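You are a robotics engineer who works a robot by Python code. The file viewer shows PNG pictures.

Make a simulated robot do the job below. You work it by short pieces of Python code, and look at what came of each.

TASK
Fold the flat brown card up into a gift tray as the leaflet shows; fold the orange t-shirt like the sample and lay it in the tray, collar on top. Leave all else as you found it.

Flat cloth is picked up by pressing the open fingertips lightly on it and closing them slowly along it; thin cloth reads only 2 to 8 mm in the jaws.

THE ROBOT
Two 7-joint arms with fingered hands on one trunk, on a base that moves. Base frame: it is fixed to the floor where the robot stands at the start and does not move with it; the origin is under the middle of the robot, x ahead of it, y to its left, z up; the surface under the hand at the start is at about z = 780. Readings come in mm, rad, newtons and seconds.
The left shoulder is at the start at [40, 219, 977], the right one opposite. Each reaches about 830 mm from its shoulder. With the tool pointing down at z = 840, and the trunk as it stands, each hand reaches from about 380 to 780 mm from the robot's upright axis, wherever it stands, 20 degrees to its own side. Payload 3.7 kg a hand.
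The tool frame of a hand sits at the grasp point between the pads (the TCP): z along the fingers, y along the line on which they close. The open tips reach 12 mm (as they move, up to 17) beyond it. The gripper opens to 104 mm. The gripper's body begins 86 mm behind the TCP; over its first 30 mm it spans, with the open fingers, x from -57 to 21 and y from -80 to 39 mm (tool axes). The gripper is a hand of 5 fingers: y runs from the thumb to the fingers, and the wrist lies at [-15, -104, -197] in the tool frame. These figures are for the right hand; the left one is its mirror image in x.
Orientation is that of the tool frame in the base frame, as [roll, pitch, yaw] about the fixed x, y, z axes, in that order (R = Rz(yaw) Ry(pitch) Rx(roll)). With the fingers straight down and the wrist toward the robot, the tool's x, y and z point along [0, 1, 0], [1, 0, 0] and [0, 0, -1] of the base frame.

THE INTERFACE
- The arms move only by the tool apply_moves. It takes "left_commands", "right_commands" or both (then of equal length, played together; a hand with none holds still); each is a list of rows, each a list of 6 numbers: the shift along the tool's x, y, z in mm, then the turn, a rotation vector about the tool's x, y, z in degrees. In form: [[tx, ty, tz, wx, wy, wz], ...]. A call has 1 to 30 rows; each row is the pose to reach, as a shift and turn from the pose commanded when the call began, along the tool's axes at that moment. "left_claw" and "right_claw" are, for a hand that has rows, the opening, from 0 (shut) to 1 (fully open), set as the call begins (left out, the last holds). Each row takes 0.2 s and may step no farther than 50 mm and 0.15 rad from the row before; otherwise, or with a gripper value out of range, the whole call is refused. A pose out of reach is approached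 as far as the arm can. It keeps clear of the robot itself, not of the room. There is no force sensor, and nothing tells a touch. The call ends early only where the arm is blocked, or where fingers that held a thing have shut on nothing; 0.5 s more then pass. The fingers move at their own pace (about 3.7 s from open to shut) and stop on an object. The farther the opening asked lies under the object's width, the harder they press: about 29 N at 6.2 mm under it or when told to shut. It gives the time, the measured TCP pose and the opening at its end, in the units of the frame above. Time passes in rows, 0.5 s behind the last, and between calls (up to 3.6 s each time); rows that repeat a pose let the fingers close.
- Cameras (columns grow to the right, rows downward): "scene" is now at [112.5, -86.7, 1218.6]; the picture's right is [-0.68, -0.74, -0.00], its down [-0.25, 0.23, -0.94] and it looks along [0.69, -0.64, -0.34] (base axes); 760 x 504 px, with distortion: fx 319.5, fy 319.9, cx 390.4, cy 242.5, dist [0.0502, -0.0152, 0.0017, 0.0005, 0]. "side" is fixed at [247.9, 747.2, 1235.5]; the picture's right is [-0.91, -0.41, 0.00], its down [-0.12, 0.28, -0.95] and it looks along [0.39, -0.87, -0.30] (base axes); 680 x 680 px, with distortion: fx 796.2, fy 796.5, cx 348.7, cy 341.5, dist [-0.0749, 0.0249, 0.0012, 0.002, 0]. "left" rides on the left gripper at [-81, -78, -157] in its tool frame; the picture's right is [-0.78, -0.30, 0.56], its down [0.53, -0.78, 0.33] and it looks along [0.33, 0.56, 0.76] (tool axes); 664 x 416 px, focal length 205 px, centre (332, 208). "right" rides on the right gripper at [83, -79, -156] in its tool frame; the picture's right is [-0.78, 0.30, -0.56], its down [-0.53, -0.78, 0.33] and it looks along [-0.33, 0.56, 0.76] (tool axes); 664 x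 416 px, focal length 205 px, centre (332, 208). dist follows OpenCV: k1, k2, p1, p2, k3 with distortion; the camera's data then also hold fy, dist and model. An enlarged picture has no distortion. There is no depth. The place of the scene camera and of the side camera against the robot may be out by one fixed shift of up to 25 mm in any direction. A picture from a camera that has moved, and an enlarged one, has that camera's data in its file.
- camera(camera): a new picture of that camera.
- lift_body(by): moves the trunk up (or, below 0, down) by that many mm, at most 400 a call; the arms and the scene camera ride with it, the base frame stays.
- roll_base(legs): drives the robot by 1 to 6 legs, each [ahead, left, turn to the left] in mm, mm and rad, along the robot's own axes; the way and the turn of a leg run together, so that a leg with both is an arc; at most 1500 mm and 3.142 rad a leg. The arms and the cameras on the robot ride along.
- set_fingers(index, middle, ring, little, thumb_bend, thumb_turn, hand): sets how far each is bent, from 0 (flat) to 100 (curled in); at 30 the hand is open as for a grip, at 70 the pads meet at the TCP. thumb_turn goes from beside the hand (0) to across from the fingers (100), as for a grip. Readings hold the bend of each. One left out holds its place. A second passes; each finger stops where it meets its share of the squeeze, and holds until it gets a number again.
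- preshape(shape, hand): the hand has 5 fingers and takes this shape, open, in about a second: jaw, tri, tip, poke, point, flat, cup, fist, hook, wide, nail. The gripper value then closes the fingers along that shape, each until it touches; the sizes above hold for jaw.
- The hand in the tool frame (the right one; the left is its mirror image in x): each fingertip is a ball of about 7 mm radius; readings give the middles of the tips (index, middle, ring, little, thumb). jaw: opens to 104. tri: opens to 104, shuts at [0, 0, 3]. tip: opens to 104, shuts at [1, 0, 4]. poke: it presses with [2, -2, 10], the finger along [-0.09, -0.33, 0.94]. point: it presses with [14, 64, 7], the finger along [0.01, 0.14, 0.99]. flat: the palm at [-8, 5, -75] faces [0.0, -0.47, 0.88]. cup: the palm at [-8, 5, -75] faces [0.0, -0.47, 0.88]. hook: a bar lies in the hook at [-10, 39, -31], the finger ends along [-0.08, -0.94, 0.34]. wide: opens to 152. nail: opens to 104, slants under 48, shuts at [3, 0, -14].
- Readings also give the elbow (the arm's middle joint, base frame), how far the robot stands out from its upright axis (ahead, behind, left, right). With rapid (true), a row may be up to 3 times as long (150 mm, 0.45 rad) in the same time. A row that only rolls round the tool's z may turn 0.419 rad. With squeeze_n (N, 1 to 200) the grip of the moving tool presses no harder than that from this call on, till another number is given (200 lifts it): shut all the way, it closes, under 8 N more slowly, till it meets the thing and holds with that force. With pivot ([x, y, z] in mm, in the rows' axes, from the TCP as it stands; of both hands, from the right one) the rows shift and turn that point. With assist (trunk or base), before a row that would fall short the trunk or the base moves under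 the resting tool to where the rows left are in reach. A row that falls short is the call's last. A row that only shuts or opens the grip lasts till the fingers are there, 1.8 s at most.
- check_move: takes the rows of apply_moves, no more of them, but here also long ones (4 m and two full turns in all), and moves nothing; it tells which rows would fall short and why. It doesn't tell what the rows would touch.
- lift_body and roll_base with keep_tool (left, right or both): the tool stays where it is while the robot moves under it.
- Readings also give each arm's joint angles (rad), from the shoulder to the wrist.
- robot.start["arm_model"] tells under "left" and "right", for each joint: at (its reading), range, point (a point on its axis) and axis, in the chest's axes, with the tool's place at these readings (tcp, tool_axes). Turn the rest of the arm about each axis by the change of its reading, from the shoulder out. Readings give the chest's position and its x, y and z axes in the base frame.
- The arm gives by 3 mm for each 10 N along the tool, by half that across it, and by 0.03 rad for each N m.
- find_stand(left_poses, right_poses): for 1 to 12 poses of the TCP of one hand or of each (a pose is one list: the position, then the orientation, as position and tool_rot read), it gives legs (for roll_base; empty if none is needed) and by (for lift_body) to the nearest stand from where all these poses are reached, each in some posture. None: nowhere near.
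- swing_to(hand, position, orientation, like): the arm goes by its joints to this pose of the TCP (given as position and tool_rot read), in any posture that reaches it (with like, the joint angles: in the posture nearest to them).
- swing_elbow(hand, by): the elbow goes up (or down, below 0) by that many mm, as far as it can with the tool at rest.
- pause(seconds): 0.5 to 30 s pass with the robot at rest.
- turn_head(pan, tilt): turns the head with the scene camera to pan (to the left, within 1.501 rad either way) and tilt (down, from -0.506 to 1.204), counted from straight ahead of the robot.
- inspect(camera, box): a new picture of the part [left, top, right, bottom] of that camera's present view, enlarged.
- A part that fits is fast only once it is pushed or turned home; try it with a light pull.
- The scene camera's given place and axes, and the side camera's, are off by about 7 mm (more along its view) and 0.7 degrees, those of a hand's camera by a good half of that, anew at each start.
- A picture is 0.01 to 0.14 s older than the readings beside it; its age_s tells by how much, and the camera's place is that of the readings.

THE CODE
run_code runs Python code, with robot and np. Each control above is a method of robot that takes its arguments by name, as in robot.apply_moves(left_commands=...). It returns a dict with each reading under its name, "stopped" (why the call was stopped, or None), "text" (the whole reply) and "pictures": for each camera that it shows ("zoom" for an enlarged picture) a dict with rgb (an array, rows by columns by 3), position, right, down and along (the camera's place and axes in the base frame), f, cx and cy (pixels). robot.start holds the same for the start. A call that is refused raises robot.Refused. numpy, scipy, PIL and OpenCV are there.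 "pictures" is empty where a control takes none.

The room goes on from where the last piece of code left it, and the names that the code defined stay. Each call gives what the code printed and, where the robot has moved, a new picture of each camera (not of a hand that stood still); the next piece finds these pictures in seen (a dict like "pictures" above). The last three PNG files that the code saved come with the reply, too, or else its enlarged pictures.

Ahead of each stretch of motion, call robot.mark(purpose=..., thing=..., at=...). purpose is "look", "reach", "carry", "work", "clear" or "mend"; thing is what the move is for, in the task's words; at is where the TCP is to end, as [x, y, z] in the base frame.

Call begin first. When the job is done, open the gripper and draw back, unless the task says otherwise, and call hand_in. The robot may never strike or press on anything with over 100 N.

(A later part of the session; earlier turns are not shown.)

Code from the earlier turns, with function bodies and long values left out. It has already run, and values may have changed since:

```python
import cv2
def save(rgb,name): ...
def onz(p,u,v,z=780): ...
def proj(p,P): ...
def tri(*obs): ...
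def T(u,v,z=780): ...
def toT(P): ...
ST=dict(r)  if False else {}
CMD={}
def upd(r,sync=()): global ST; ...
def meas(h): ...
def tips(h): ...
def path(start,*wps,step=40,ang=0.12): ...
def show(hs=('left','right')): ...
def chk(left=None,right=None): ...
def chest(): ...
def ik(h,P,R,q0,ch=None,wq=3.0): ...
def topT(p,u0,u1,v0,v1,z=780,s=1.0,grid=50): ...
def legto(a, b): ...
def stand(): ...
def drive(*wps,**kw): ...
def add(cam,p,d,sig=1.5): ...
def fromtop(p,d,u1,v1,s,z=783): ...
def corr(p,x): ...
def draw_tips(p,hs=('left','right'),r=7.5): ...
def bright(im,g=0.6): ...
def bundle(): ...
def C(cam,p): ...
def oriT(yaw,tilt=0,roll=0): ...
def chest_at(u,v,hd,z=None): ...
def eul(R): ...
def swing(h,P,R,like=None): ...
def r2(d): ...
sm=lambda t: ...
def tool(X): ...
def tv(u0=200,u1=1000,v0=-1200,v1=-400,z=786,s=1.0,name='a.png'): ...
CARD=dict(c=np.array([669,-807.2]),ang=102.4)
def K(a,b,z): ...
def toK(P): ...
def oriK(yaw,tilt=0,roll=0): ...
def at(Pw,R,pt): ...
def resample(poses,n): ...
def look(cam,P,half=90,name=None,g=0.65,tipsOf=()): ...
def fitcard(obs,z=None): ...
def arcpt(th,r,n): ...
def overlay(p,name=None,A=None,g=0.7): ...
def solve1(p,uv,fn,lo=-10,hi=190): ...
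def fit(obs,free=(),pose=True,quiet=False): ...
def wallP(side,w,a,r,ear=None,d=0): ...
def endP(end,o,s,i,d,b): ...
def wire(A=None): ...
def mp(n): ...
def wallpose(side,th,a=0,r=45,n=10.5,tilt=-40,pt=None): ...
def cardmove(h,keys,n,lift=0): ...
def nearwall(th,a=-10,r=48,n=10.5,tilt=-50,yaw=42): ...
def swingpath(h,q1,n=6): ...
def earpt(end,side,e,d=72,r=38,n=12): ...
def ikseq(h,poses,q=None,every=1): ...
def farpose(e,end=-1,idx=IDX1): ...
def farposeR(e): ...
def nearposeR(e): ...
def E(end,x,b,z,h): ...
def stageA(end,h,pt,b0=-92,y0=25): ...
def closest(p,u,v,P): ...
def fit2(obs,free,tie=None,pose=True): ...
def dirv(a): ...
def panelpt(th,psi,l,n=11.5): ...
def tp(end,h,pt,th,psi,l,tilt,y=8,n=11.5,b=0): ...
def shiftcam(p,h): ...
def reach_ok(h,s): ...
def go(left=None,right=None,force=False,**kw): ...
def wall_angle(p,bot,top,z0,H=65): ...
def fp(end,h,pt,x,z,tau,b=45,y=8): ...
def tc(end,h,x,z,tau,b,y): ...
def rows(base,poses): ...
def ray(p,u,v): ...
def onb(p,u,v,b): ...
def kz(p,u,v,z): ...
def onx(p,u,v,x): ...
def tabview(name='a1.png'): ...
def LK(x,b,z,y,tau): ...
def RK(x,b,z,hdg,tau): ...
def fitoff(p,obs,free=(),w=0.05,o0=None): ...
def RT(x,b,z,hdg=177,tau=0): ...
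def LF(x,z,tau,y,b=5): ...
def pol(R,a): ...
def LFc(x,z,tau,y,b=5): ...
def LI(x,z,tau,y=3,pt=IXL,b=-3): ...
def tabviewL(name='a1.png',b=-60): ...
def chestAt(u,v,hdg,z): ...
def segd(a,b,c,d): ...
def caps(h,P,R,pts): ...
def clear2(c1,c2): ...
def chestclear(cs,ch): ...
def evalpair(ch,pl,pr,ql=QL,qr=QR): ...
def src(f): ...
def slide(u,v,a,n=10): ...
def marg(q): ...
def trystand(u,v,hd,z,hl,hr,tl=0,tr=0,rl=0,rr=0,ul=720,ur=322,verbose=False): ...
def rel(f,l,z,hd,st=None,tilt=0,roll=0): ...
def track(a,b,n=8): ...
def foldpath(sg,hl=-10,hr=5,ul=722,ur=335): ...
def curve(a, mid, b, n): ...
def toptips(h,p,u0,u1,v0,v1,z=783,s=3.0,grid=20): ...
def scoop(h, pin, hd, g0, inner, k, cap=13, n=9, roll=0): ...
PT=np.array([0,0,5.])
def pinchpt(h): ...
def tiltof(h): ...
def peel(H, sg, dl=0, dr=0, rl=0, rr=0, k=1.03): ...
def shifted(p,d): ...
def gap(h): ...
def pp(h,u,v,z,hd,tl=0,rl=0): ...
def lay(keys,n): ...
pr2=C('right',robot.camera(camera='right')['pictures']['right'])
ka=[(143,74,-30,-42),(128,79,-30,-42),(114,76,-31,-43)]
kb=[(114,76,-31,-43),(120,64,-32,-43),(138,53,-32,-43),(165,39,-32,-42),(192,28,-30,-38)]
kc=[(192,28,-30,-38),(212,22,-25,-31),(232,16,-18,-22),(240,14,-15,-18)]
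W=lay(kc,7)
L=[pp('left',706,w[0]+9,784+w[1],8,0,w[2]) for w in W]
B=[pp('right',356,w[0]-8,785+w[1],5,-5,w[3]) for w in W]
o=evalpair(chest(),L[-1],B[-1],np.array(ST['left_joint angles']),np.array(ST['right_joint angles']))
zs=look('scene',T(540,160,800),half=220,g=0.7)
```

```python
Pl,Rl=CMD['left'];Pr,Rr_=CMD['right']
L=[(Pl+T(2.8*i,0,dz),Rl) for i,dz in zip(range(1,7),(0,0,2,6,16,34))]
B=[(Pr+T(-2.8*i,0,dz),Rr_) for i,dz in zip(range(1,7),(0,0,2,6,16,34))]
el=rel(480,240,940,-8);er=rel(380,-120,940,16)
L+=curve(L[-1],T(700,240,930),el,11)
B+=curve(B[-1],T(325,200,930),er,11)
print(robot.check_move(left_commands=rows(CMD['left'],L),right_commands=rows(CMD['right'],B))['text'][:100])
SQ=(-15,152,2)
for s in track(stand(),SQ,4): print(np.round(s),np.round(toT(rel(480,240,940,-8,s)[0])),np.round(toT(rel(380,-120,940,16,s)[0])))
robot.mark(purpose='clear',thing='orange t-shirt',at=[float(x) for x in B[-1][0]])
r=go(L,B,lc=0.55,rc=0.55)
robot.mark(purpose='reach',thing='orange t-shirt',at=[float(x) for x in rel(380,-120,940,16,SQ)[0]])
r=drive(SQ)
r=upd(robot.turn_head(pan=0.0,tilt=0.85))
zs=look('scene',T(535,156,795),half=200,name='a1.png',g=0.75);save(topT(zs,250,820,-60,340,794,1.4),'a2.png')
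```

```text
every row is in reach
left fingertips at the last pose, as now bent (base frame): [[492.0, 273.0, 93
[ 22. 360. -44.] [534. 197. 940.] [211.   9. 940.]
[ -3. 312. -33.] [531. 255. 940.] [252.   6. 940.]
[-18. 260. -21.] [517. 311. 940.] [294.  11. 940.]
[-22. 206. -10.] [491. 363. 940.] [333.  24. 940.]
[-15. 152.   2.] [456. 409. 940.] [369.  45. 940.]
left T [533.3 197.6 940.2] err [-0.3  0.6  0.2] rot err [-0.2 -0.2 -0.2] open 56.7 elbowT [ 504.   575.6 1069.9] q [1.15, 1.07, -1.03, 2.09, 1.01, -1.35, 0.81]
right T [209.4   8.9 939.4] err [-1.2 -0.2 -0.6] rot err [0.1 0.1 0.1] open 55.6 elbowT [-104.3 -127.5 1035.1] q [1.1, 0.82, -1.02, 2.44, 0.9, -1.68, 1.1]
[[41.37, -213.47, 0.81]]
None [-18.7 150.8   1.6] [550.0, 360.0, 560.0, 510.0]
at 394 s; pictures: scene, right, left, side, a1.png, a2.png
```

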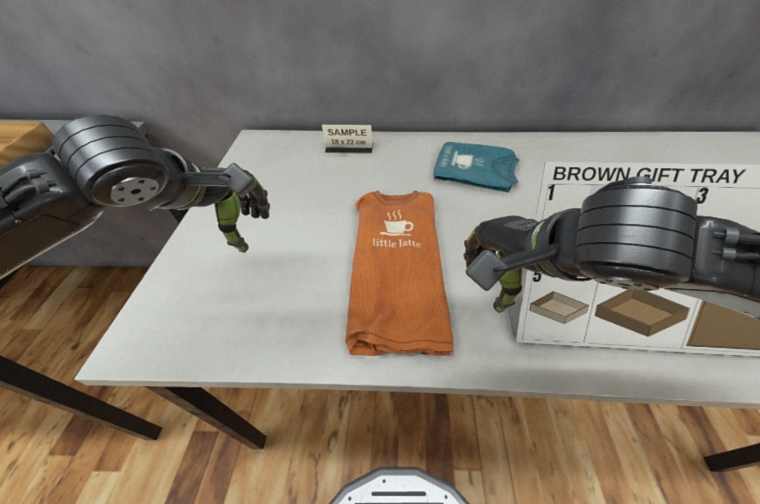

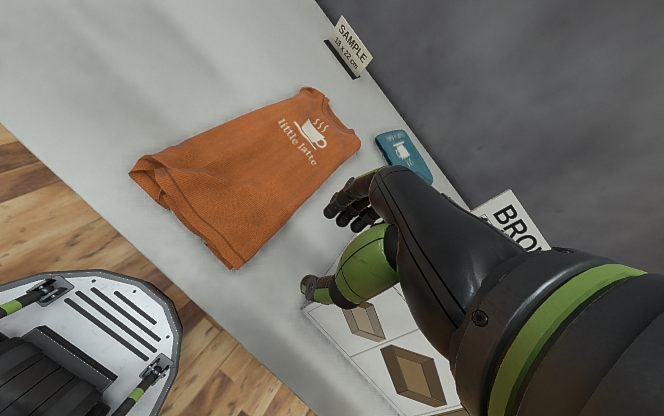

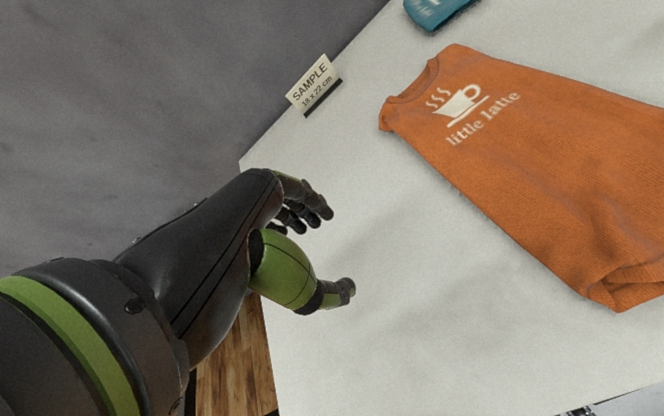

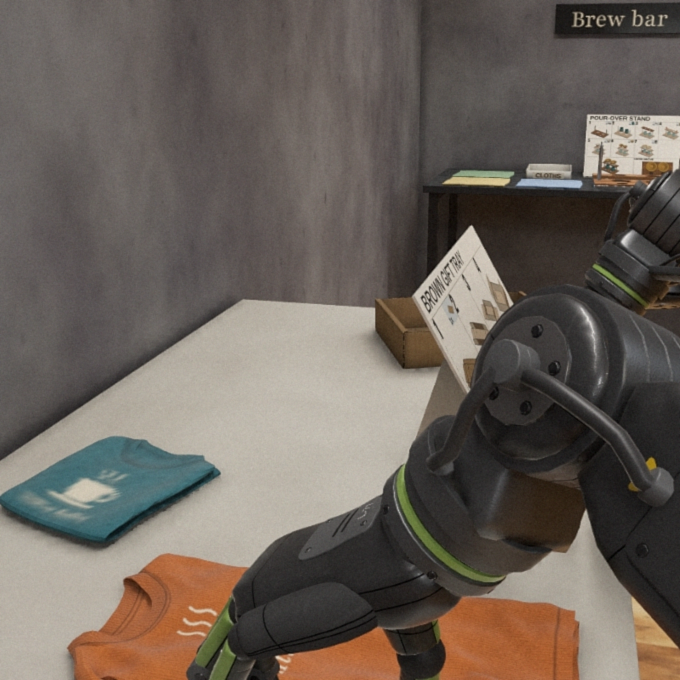

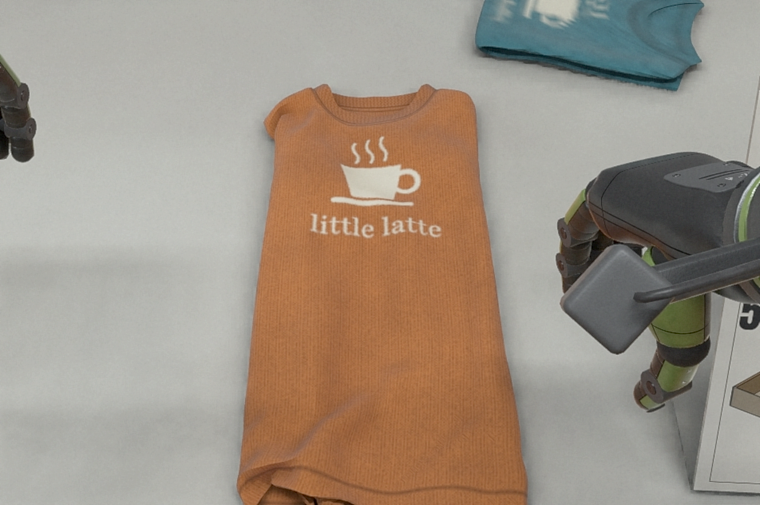

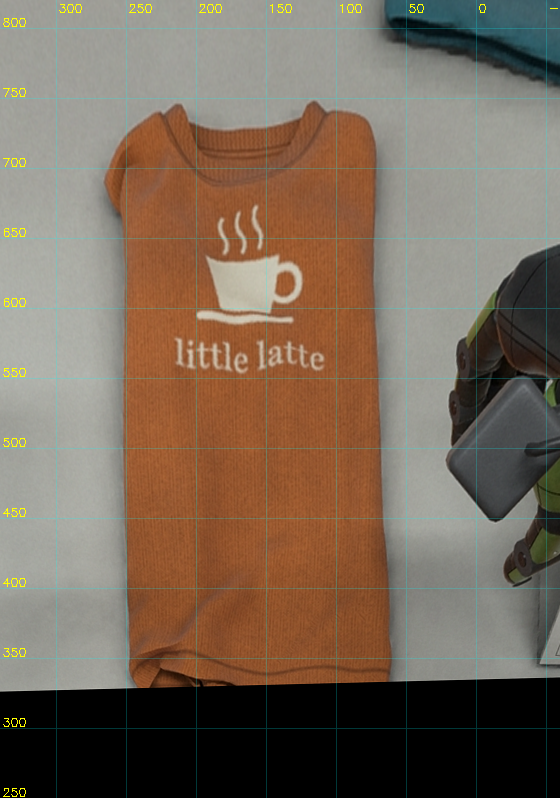

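```python
pl2=C('left',robot.camera(camera='left')['pictures']['left']);pr2=C('right',robot.camera(camera='right')['pictures']['right']);ps=C('scene',robot.camera(camera='scene')['pictures']['scene'])
save(np.hstack([topT(p,290,780,30,300,793,1.6) for p in(pl2,ps,pr2)]),'a1.png')
zsam=look('scene',T(875,-50,795),half=130,g=0.7);save(bright(topT(zsam,740,1010,-190,90,797,2.5),0.7),'a2.png')
z3=look('left',T(500,240,790),half=150,name='a3.png',g=0.7)
```

```text
at 394 s; pictures: a1.png, a2.png, a3.png
```

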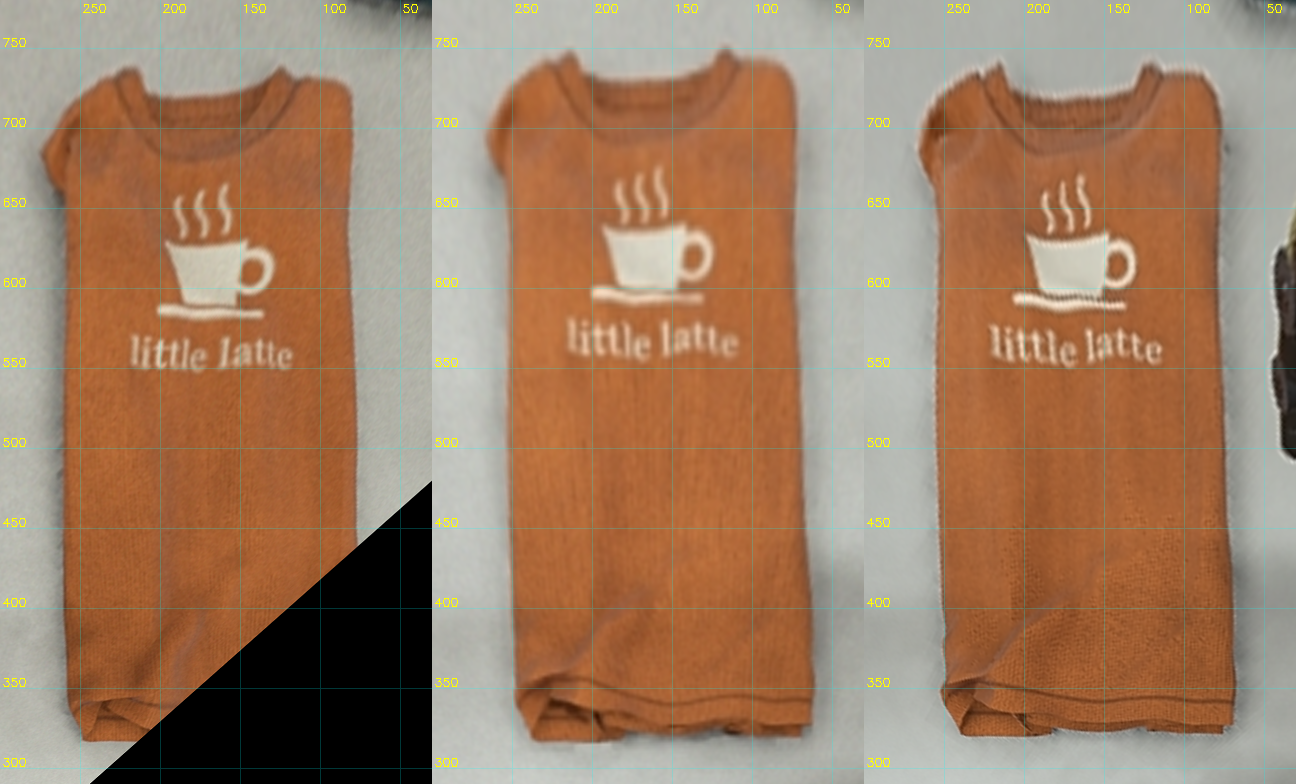

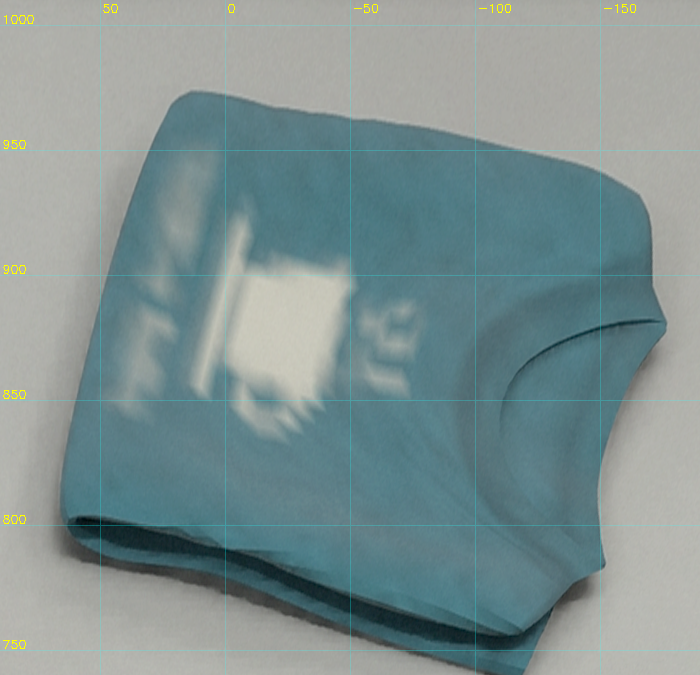

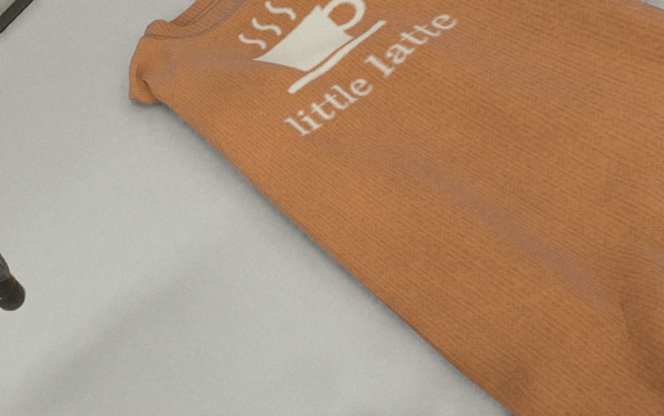

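```python
def midpose(h,u,v,zt,g,k=3.5,cap=11):
    # thumb tip middle at height zt, TCP over (u,v)
    s=1 if h=='right' else -1
    th=min(cap,np.degrees(np.arcsin(k/2/g)));R=oriT(1.5+5*s,-th,13*s)
    P=T(u,v,0)-(R@np.array([0,0,3.5]))*[1,1,0];P[2]=zt-(R@np.array([0,-g,3.0]))[2];return (P,R)
gl=midpose('left',528,236,788.0,35.5);gr=midpose('right',531,100,789.6,35.5)
L=curve(CMD['left'],T(520,270,900),(gl[0]+[0,0,22],gl[1]),10)+[(gl[0]+[0,0,d],gl[1]) for d in(12,5,0)]
B=curve(CMD['right'],T(505,95,915),(gr[0]+[0,0,22],gr[1]),10)+[(gr[0]+[0,0,d],gr[1]) for d in(12,5,0)]
print(robot.check_move(left_commands=rows(CMD['left'],L),right_commands=rows(CMD['right'],B))['text'][:400])
ql=ikseq('left',L,every=100);qr=ikseq('right',B,every=100)
o=evalpair(chest(),L[-1],B[-1],ql,qr);print(o)
_,_,pts=ik('right',*B[-1],qr);print(np.round([toT(p) for p in pts]))
cams=[toT(L[-1][0]+L[-1][1]@[-81,-78,-157]),toT(B[-1][0]+B[-1][1]@[83,-79,-156])];print(cams)
X,e=tri((ps,545,162),(pr2,511,189));print('leaflet top left',toT(X),e)
```

```text
every row is in reach
left fingertips at the last pose, as now bent (base frame): [[517.0, 318.0, 791.0], [517.0, 334.0, 787.0], [515.0, 351.0, 788.0], [515.0, 369.0, 796.0], [445.0, 316.0, 787.0]]
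right fingertips at the last pose, as now bent (base frame): [[540.0, 201.0, 794.0], [545.0, 185.0, 790.0], [549.0, 170.0, 790.0], [556.0, 153.0, 798.0], [473.0, 176.0, 790.0]]
   [1.15, 1.02, -1.05, 2.07, 0.98, -1.36, 0.84] 0.0 [ 178.   637.7 1062.8]
   [0.93, 0.57, -1.19, 1.69, 0.58, -1.06, 1.09] 0.0 [238.  534.2 968.2]
   [1.1, 0.8, -1.03, 2.38, 0.88, -1.64, 1.08] 0.0 [ 249.6 -274.9 1032.3]
   [0.88, 0.56, -1.12, 1.7, 0.55, -1.09, 1.06] 0.0 [ 255.7 -211.4  958.5]
{'el': 6.38980818566986e-08, 'er': 5.958923189687645e-08, 'arm': np.float64(7.614905188817019), 'chest': np.float64(216.75445422645987), 'ql': array([ 0.9,  0.6, -1.2,  1.7,  0.6, -1.1,  1.1]), 'qr': array([ 0.9,  0.6, -1.1,  1.7,  0.6, -1.1,  1.1])}
[[  28.    2. 1129.]
 [  30.  -66. 1129.]
 [  94. -114. 1078.]
 [ 256. -211.  959.]
 [ 320. -140.  957.]
 [ 425.   28.  978.]
 [ 459.   42.  937.]]
[array([439. , 198.5, 959.8]), array([439. , 134.8, 960.8])]
leaflet top left [ 516.6  -55.6 1042. ] [3.7, 3.7]
at 394 s; pictures: scene, side
```

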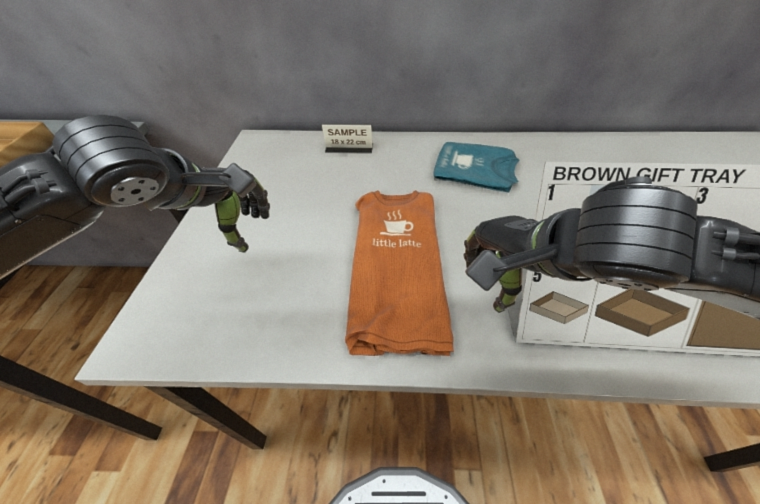

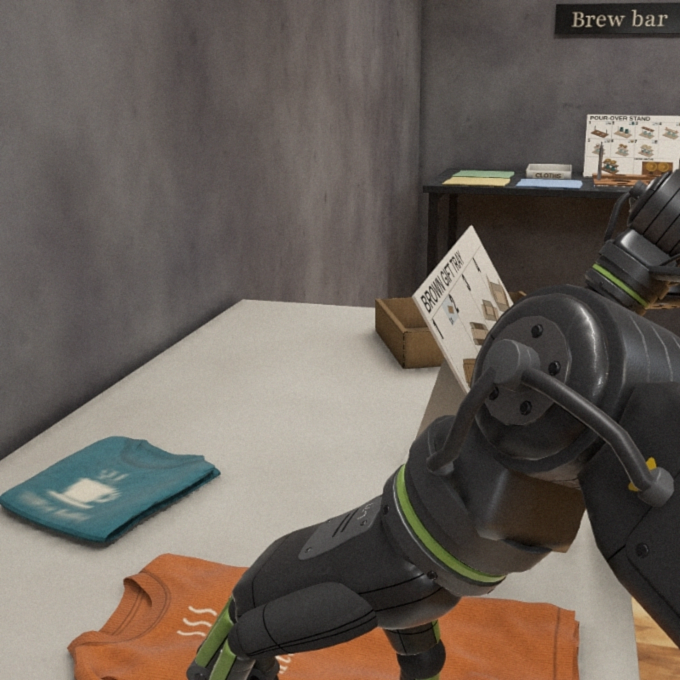

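```python
robot.mark(purpose='reach',thing='orange t-shirt',at=[float(x) for x in B[-1][0]])
r=go(L,B,force=True)
for h in('left','right'): print(ST[h+'_fingertips'],np.round([toT(t) for t in tips(h)],1).tolist())
zl=look('left',meas('left')[0]+[0,0,-5],half=70,name='a1.png',g=0.7)
zr=look('right',meas('right')[0]+[0,0,-5],half=70,name='a2.png',g=0.7)
```

```text
left T [528.2 236.2 794.2] err [ 0.3 -0.6  1.5] rot err [ 0.1  0.1 -0. ] open 56.7 elbowT [237.1 532.1 970.1] q [0.93, 0.57, -1.18, 1.69, 0.58, -1.07, 1.08]
right T [531.3  98.7 797.5] err [ 0.3 -0.5  3.2] rot err [-0.3  0.  -0. ] open 55.6 elbowT [ 255.4 -212.1  957.1] q [0.88, 0.55, -1.11, 1.71, 0.55, -1.11, 1.06]
[[-6.4, 34.8, 3.9], [10.4, 35.7, 4.2], [27.1, 35.5, -0.3], [43.2, 38.0, -12.1], [-0.2, -37.2, 3.3]] [[562.6, 226.9, 793.5], [564.7, 243.2, 789.5], [565.5, 260.4, 790.1], [568.7, 278.6, 798.1], [491.2, 237.5, 789.3]]
[[6.6, 36.1, 3.9], [-11.0, 36.1, 3.6], [-26.7, 35.6, -0.1], [-42.2, 37.4, -11.3], [0.3, -36.3, 2.8]] [[566.4, 110.0, 797.1], [568.5, 92.9, 793.5], [569.8, 76.8, 793.5], [573.2, 59.5, 801.0], [495.3, 95.5, 792.9]]
at 397 s; pictures: scene, right, left, side, a1.png, a2.png
```

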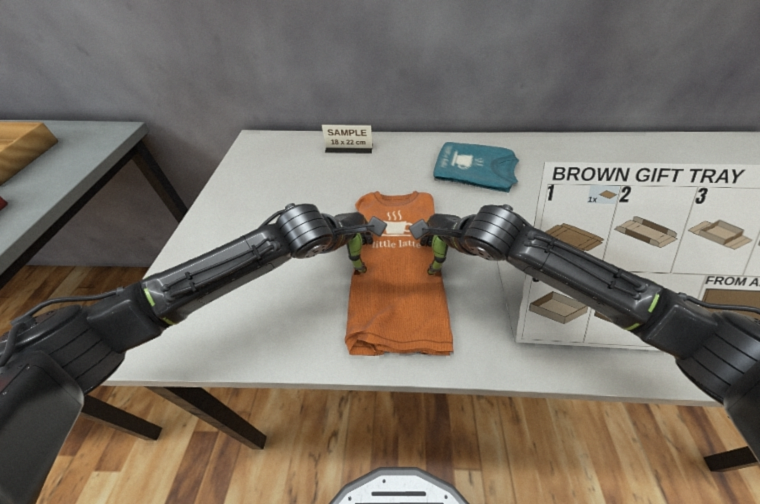

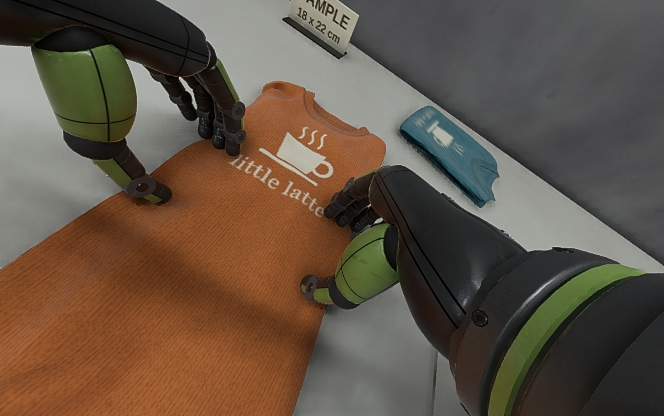

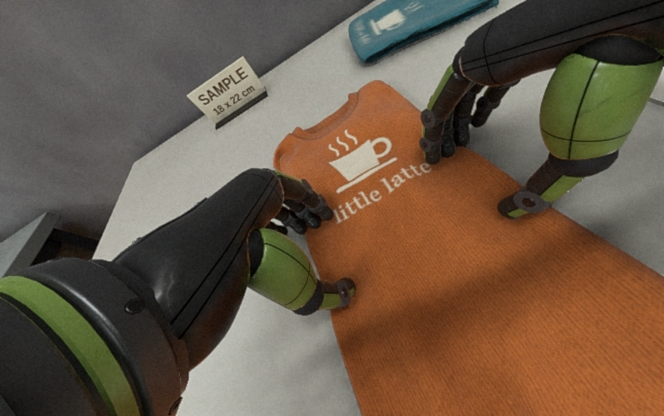

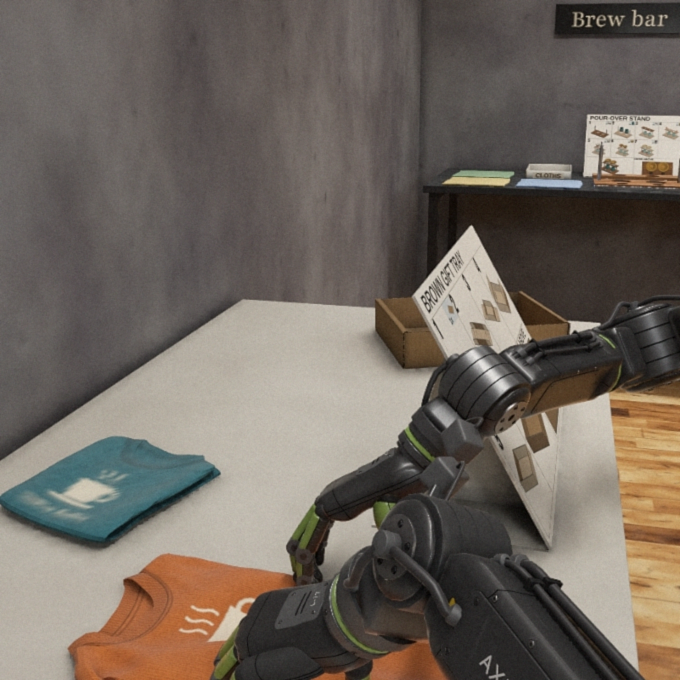

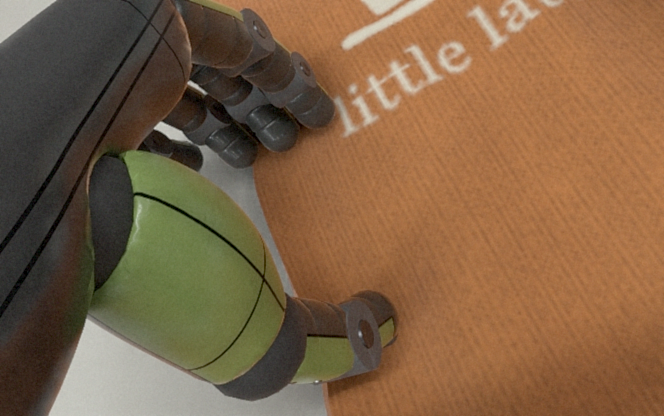

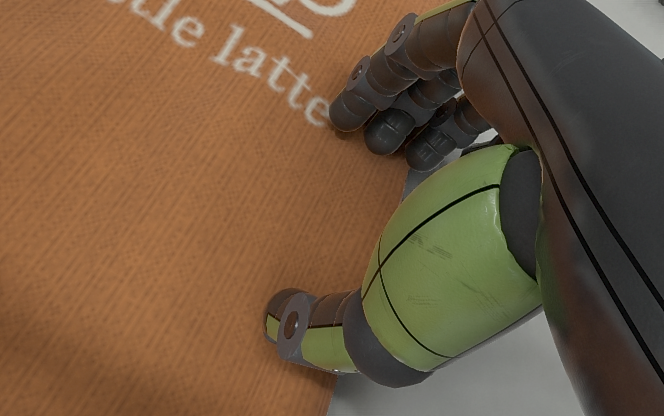

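```python
gs=[max(10,35.5-2.8*i) for i in range(1,11)]
L=[midpose('left',528,236,787.0,g) for g in gs];B=[midpose('right',531,100,790.2,g) for g in gs]
L+=[(L[-1][0]+[0,0,d],L[-1][1]) for d in(0.8,1.6)];B+=[(B[-1][0]+[0,0,d],B[-1][1]) for d in(0.8,1.6)]
robot.mark(purpose='reach',thing='orange t-shirt',at=[float(x) for x in B[-1][0]])
r=go(L,B,lc=0.0,rc=0.0,squeeze_n=25,force=True)
print(gap('left'),gap('right'))
for h in('left','right'): print(ST[h+'_fingertips'])
zl=look('left',meas('right')[0]+[0,20,0],half=70,name='a1.png',g=0.7)
zr=look('right',meas('left')[0]+[0,-20,0],half=70,name='a2.png',g=0.7)
```

```text
left T [528.4 235.5 795. ] err [ 1.  -1.3  1.8] rot err [-0.1  0.   0. ] open 0.0 elbowT [220.9 538.9 957. ] q [0.86, 0.6, -1.17, 1.76, 0.39, -1.0, 1.16]
right T [530.7  99.1 798.4] err [ 0.2 -0.1  2. ] rot err [-0.1 -0.1  0.1] open 0.0 elbowT [ 240.9 -219.7  946. ] q [0.81, 0.58, -1.1, 1.78, 0.37, -1.05, 1.13]
[15.3 20.6] [18.2 19.7]
[[-6.7, 5.7, 5.0], [12.8, 4.9, 3.2], [26.8, -0.3, 0.1], [42.6, 1.4, -13.0], [-2.5, -8.9, 3.4]]
[[4.3, 4.5, 5.3], [-9.9, 3.3, 3.7], [-27.0, -0.3, 0.8], [-42.2, 1.9, -11.3], [0.9, -13.2, 3.0]]
at 400 s; pictures: scene, right, left, side, a1.png, a2.png
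```

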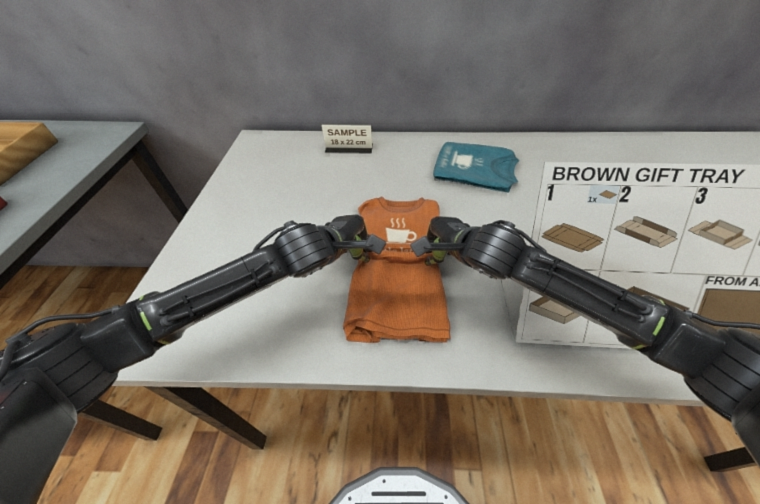

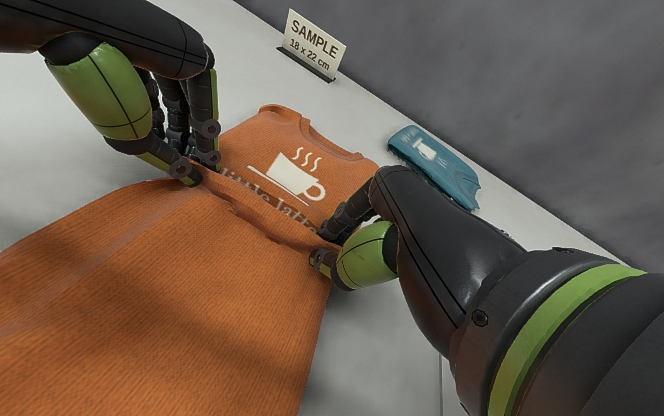

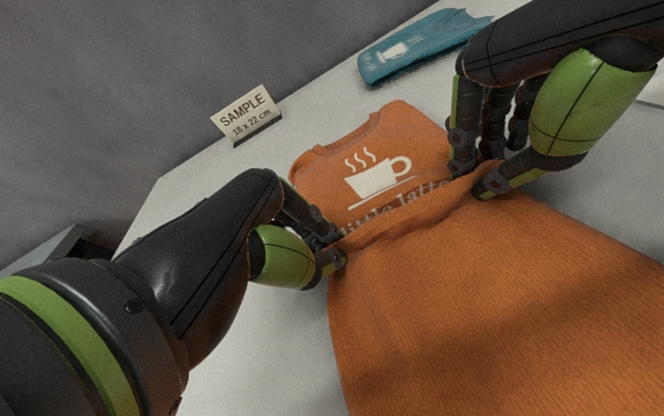

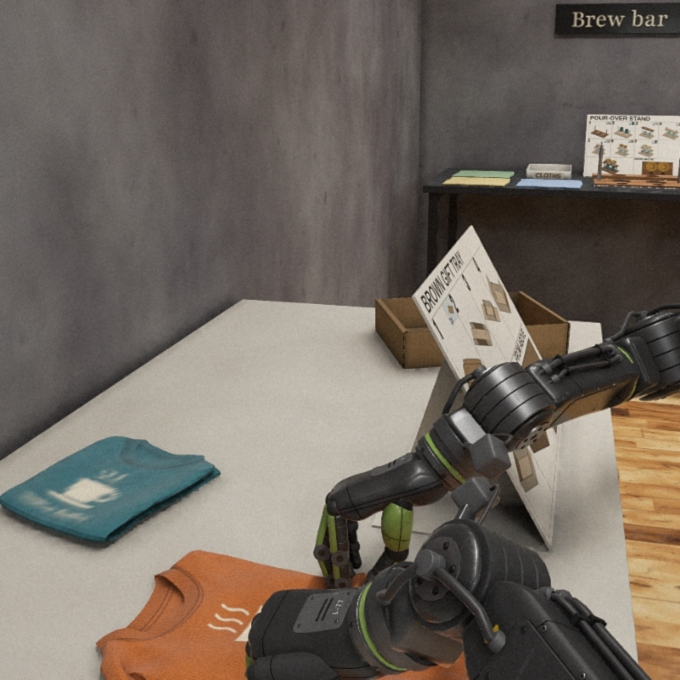

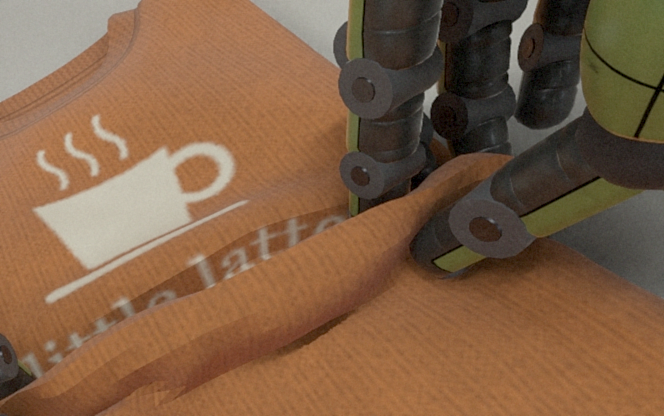

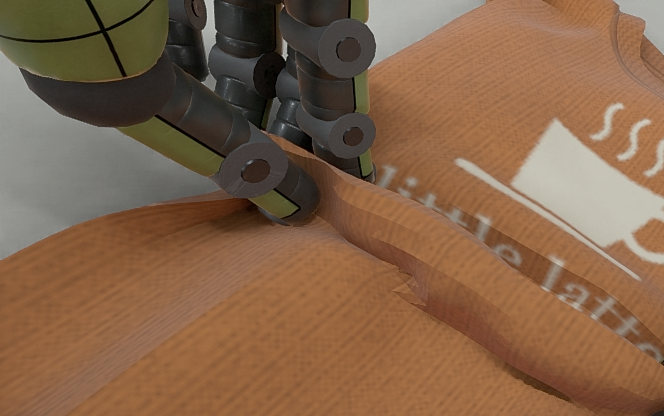

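```python
PL0,PR0=pinchpt('left'),pinchpt('right');print(PL0,PR0)
def hang(u,v,z,hd,tl=-8,D=136,du=-1.5,roll=13,toe=5):
    c=np.array([u,v]);a=r2(hd)@[1,0];b=r2(hd)@[0,1]
    l=c+b*D/2+a*(du+0.0);r_=c-b*D/2-a*du
    return (at(T(l[0],l[1],z-1.6),oriT(hd-toe,tl,-roll),PT),at(T(r_[0],r_[1],z+1.6),oriT(hd+toe,tl,roll),PT))
c0=(PL0+PR0)/2
ps_=[hang(c0[0],c0[1],c0[2]+H,1.5,tl,du=0.3) for H,tl in((5,-10),(13,-10),(25,-9),(42,-8),(62,-7),(84,-6),(104,-5),(118,-5))]
print(toT(ps_[0][0][0]),toT(CMD['left'][0]),toT(ps_[0][1][0]),toT(CMD['right'][0]))
robot.mark(purpose='carry',thing='orange t-shirt',at=[float(x) for x in ps_[-1][1][0]])
r=go([p[0] for p in ps_],[p[1] for p in ps_],force=True)
print(gap('left'),gap('right'))
z1=look('side',T(530,200,850),half=150,name='a1.png',g=0.7)
z2=look('scene',T(500,165,830),half=150,name='a2.png',g=0.7)
```

```text
[528.2 235.6 788.4] [531.2 100.4 791.6]
[527.5 237.2 798.2] [527.5 236.8 793.2] [530.5  98.8 801.4] [530.5  99.2 796.4]
left T [527.7 237.6 910.3] err [-0.1  0.4 -1. ] rot err [0.  0.1 0.2] open 0.0 elbowT [ 255.9  541.3 1013. ] q [1.1, 0.6, -1.08, 1.84, 0.73, -1.29, 1.07]
right T [530.6  97.8 914.1] err [-0.3 -1.1 -0.4] rot err [-0.2  0.2 -0. ] open 0.0 elbowT [ 279.  -218.  1001.1] q [1.05, 0.57, -1.01, 1.86, 0.7, -1.34, 1.05]
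[16.7 20.7] [19.1 20.6]
at 403 s; pictures: scene, right, left, side, a1.png, a2.png
```

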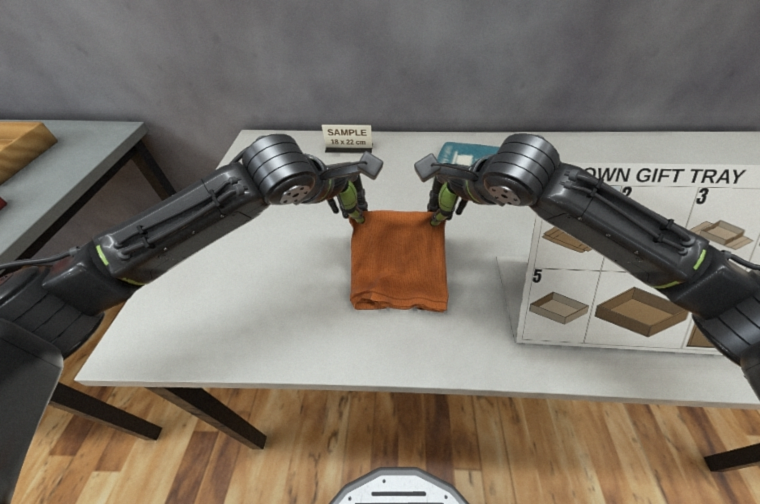

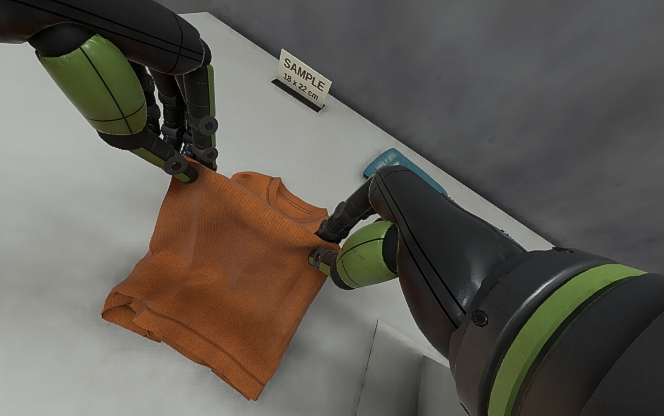

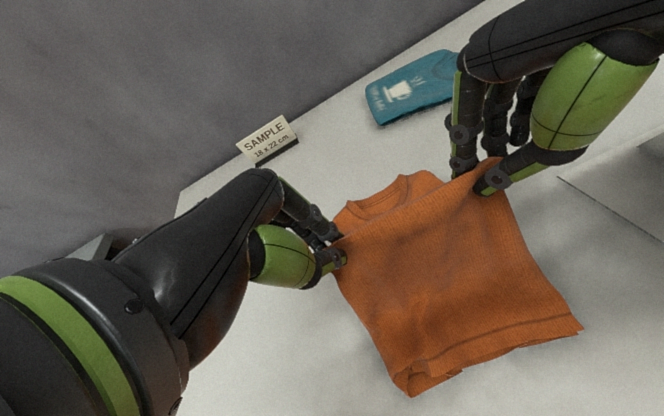

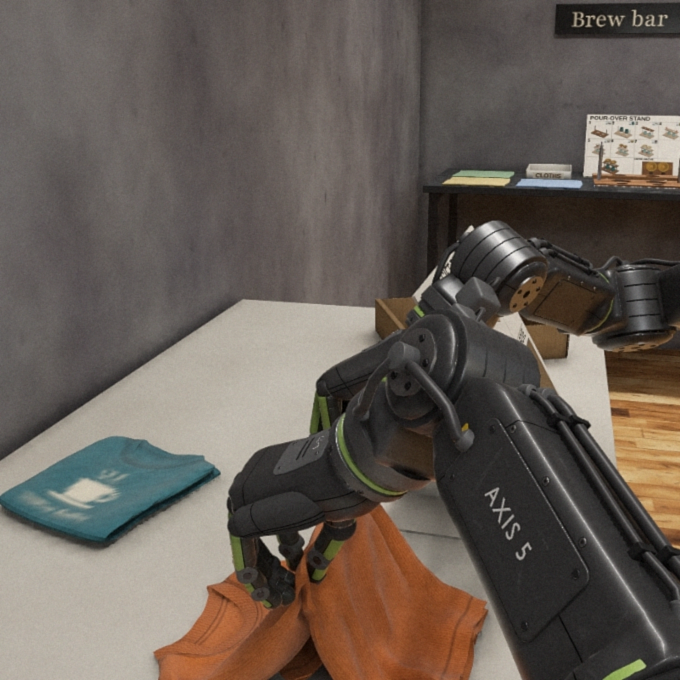

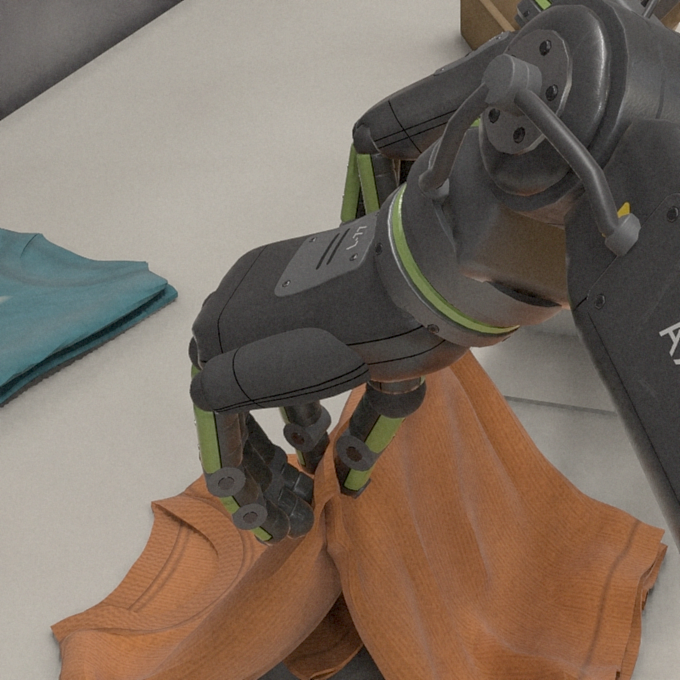

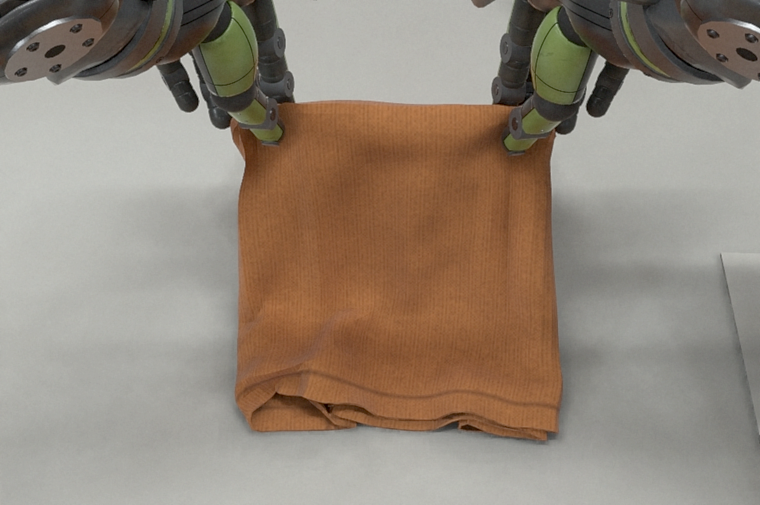

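```python
kk=np.array([(529.7,908),(528,960),(520,1010),(490,1055),(440,1082),(392,1090)]);W=lay(kk,14)
ps_=[hang(w[0],168-(529.7-w[0])*0.026,w[1],1.5,-5,du=0.3) for w in W]
robot.mark(purpose='carry',thing='orange t-shirt',at=[float(x) for x in ps_[-1][1][0]])
print(robot.check_move(left_commands=rows(CMD['left'],[p[0] for p in ps_]),right_commands=rows(CMD['right'],[p[1] for p in ps_]))['text'][:60])
r=go([p[0] for p in ps_],[p[1] for p in ps_])
print(gap('left'),gap('right'))
z1=look('side',T(392,165,980),half=150,name='a1.png',g=0.7)
z2=look('scene',T(392,165,980),half=130,name='a2.png',g=0.7)
```

```text
every row is in reach
left fingertips at the last pose, as n
left T [ 389.8  233.3 1092.6] err [-0.3 -0.3 -0.7] rot err [0.  0.3 0.1] open 0.0 elbowT [ 273.9  553.4 1127.9] q [1.52, 0.64, -0.93, 2.24, 1.19, -1.78, 1.39]
right T [ 392.4   94.9 1097.2] err [-0.8 -0.3  0.7] rot err [-0.1 -0.2 -0.1] open 0.0 elbowT [ 299.  -236.7 1142.1] q [1.58, 0.64, -0.98, 2.24, 1.22, -1.75, 1.43]
[15.6 20. ] [19.1 20.6]
at 408 s; pictures: scene, right, left, side, a1.png, a2.png
```

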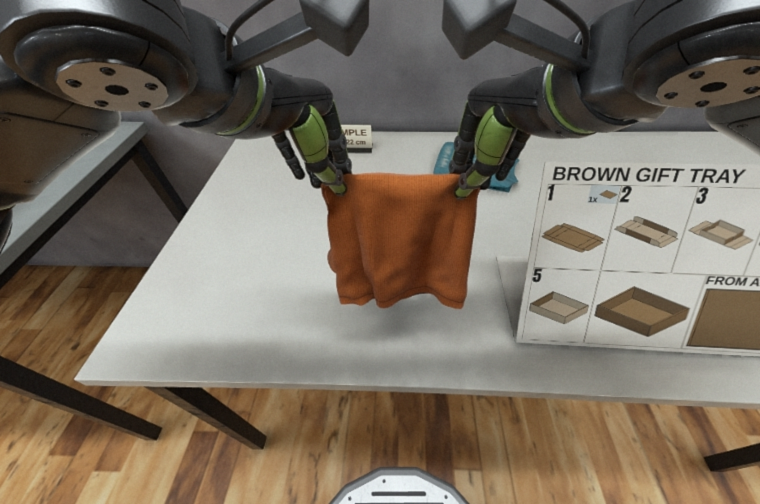

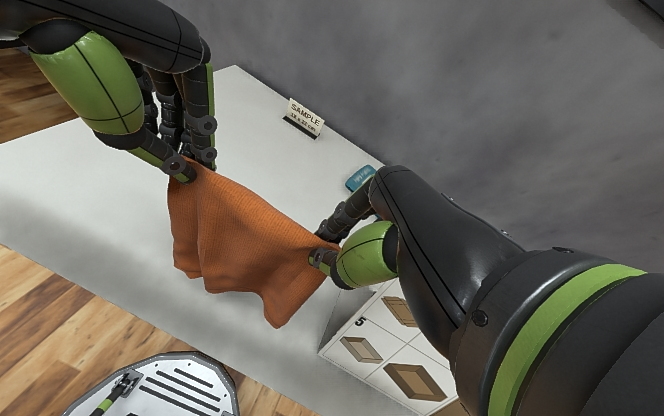

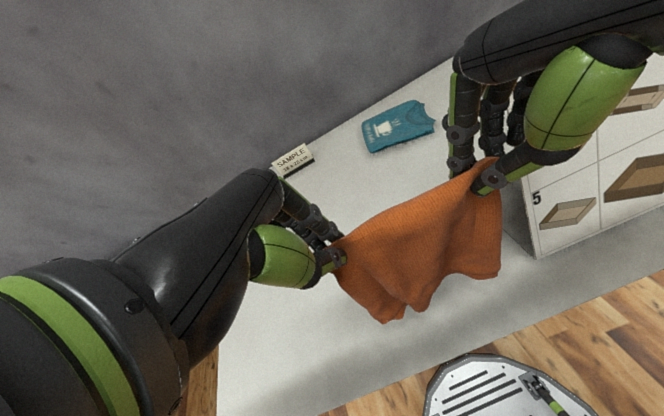

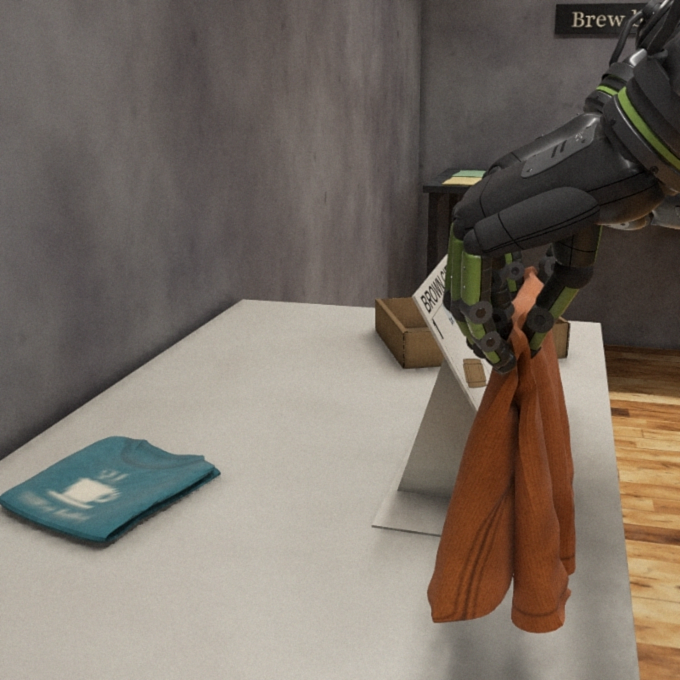

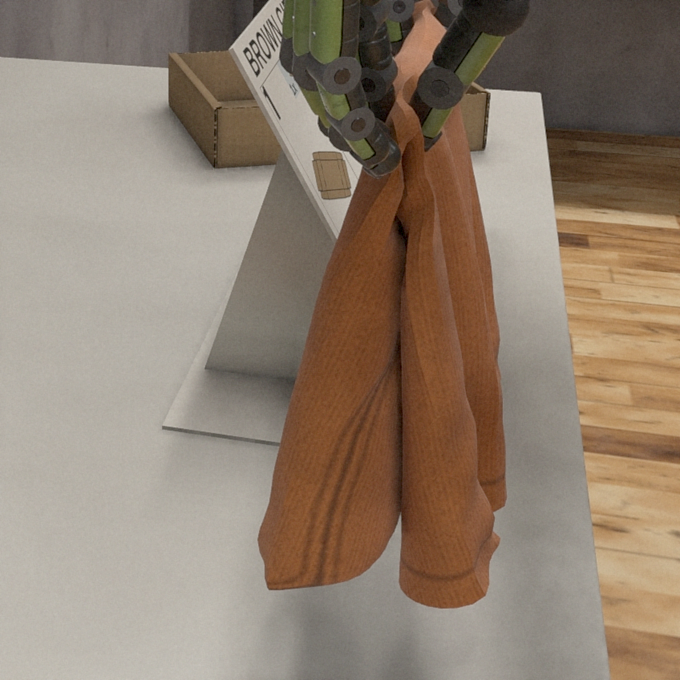

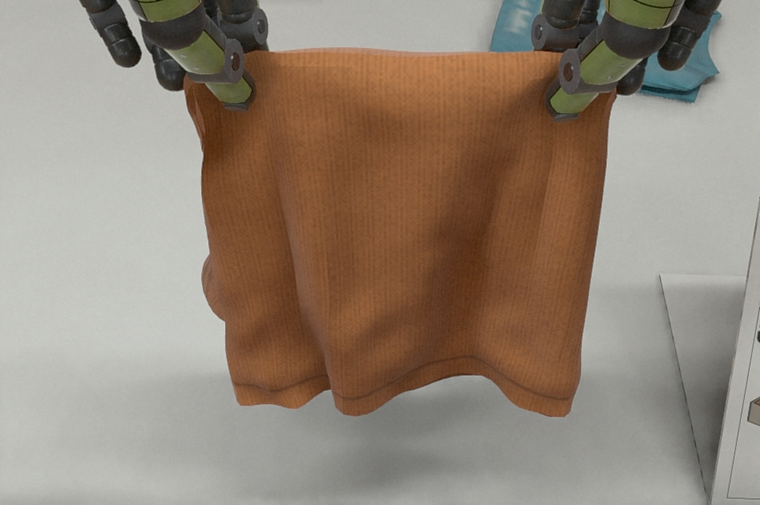

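```python
def clearance(wps):
    cur=stand();worst=1e9;leg=1e9;back=0;tr=1e9
    for w in wps:
        for s in track(cur,w,30):
            for f,l in((475,105),(475,-80),(475,10)):
                p=np.array(s[:2])+r2(s[2])@[f,l]
                du=420-p[0];dv=max(p[1]+50,-470-p[1])
                worst=min(worst,max(du,dv) if min(du,dv)<0 else np.hypot(du,dv))
            leg=min(leg,np.hypot(s[0]-300,s[1]+890));back=min(back,s[0])
        cur=w
    return round(worst),round(leg),round(back)
cc=CARD['c'];ang=CARD['ang'];fin=cc+r2(ang)@[-590,-13];FIN=(fin[0],fin[1],ang);print(FIN,stand())
for wps in([(-130,90,1.6),(-130,-700,14),FIN],[(-125,100,1.6),(-110,-760,18),FIN],[(-130,90,-4),(-100,-800,22),FIN],[(-190,70,0),FIN],[(-230,60,0),FIN],[(-150,100,-15),FIN],[(-120,110,-10),(-90,-850,25),FIN]):
    print(wps[:-1],clearance(wps))
```

```text
(np.float64(-16.357920366098938), np.float64(-977.2699132641781), 24.942110246350698) (np.float64(-18.658730372661385), np.float64(150.84837347774194), np.float64(1.5580854460248879))
[(-130, 90, 1.6), (-130, -700, 14)] (79, 328, -151)
[(-125, 100, 1.6), (-110, -760, 18)] (77, 328, -149)
[(-130, 90, -4), (-100, -800, 22)] (73, 328, -167)
[(-190, 70, 0)] (91, 328, -193)
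[(-230, 60, 0)] (103, 328, -230)
[(-150, 100, -15)] (54, 328, -190)
[(-120, 110, -10), (-90, -850, 25)] (58, 328, -180)
at 408 s; pictures: none, as the robot has not moved
```

```python
wps=[(-170,70,0),(FIN[0],FIN[1],FIN[2])];print(clearance(wps))
robot.mark(purpose='carry',thing='orange t-shirt',at=[float(x) for x in rel(410,-56,1097,5,FIN)[0]])
r=drive(*wps)
print(gap('left'),gap('right'));show()
print(toK(CMD['left'][0]),toK(CMD['right'][0]))
pl2=C('left',robot.camera(camera='left')['pictures']['left']);pr2=C('right',robot.camera(camera='right')['pictures']['right']);ps=C('scene',robot.camera(camera='scene')['pictures']['scene'])
def traywire(p,g=0.7):
    im=np.ascontiguousarray(bright(p['rgb'],g))
    for z_,a_,b_ in((845,150,114),(783,141,111)):
        pts=[K(-a_,-b_,z_),K(a_,-b_,z_),K(a_,b_,z_),K(-a_,b_,z_),K(-a_,-b_,z_)]
        for a,b in zip(pts,pts[1:]):
            seg=np.linspace(a,b,12);seg=seg[(seg-p['position'])@p['along']>25]
            if len(seg)>1: cv2.polylines(im,[np.round(proj(p,seg)*8).astype(np.int32)],False,(0,90,255),1,cv2.LINE_AA,3)
    return im
save(np.vstack([traywire(pl2),traywire(pr2)]),'a1.png');save(traywire(ps),'a2.png')
```

```text
(82, 328, -176)
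[[-152.43, -78.79, -0.03], [-76.74, -1064.12, 0.44]]
None [ -11.5 -970.5   25. ] [460.0, 360.0, 470.0, 470.0]
[15.2 20. ] [19.1 21.2]
left T [ 328.1 -731.8 1092.8] err [0. 0. 0.] rot err [0. 0. 0.] open 0.0 elbowT [  94.5 -484.  1127. ] q [1.52, 0.64, -0.93, 2.24, 1.19, -1.77, 1.39]
right T [ 385.8 -857.1 1097. ] err [0. 0. 0.] rot err [0. 0. 0.] open 0.0 elbowT [  431.8 -1199.8  1142. ] q [1.58, 0.64, -0.98, 2.24, 1.22, -1.75, 1.42]
[-174.1   64.3 1092.8] [-174.7  -73.7 1097. ]
at 415 s; pictures: scene, right, left, side, a1.png, a2.png
```

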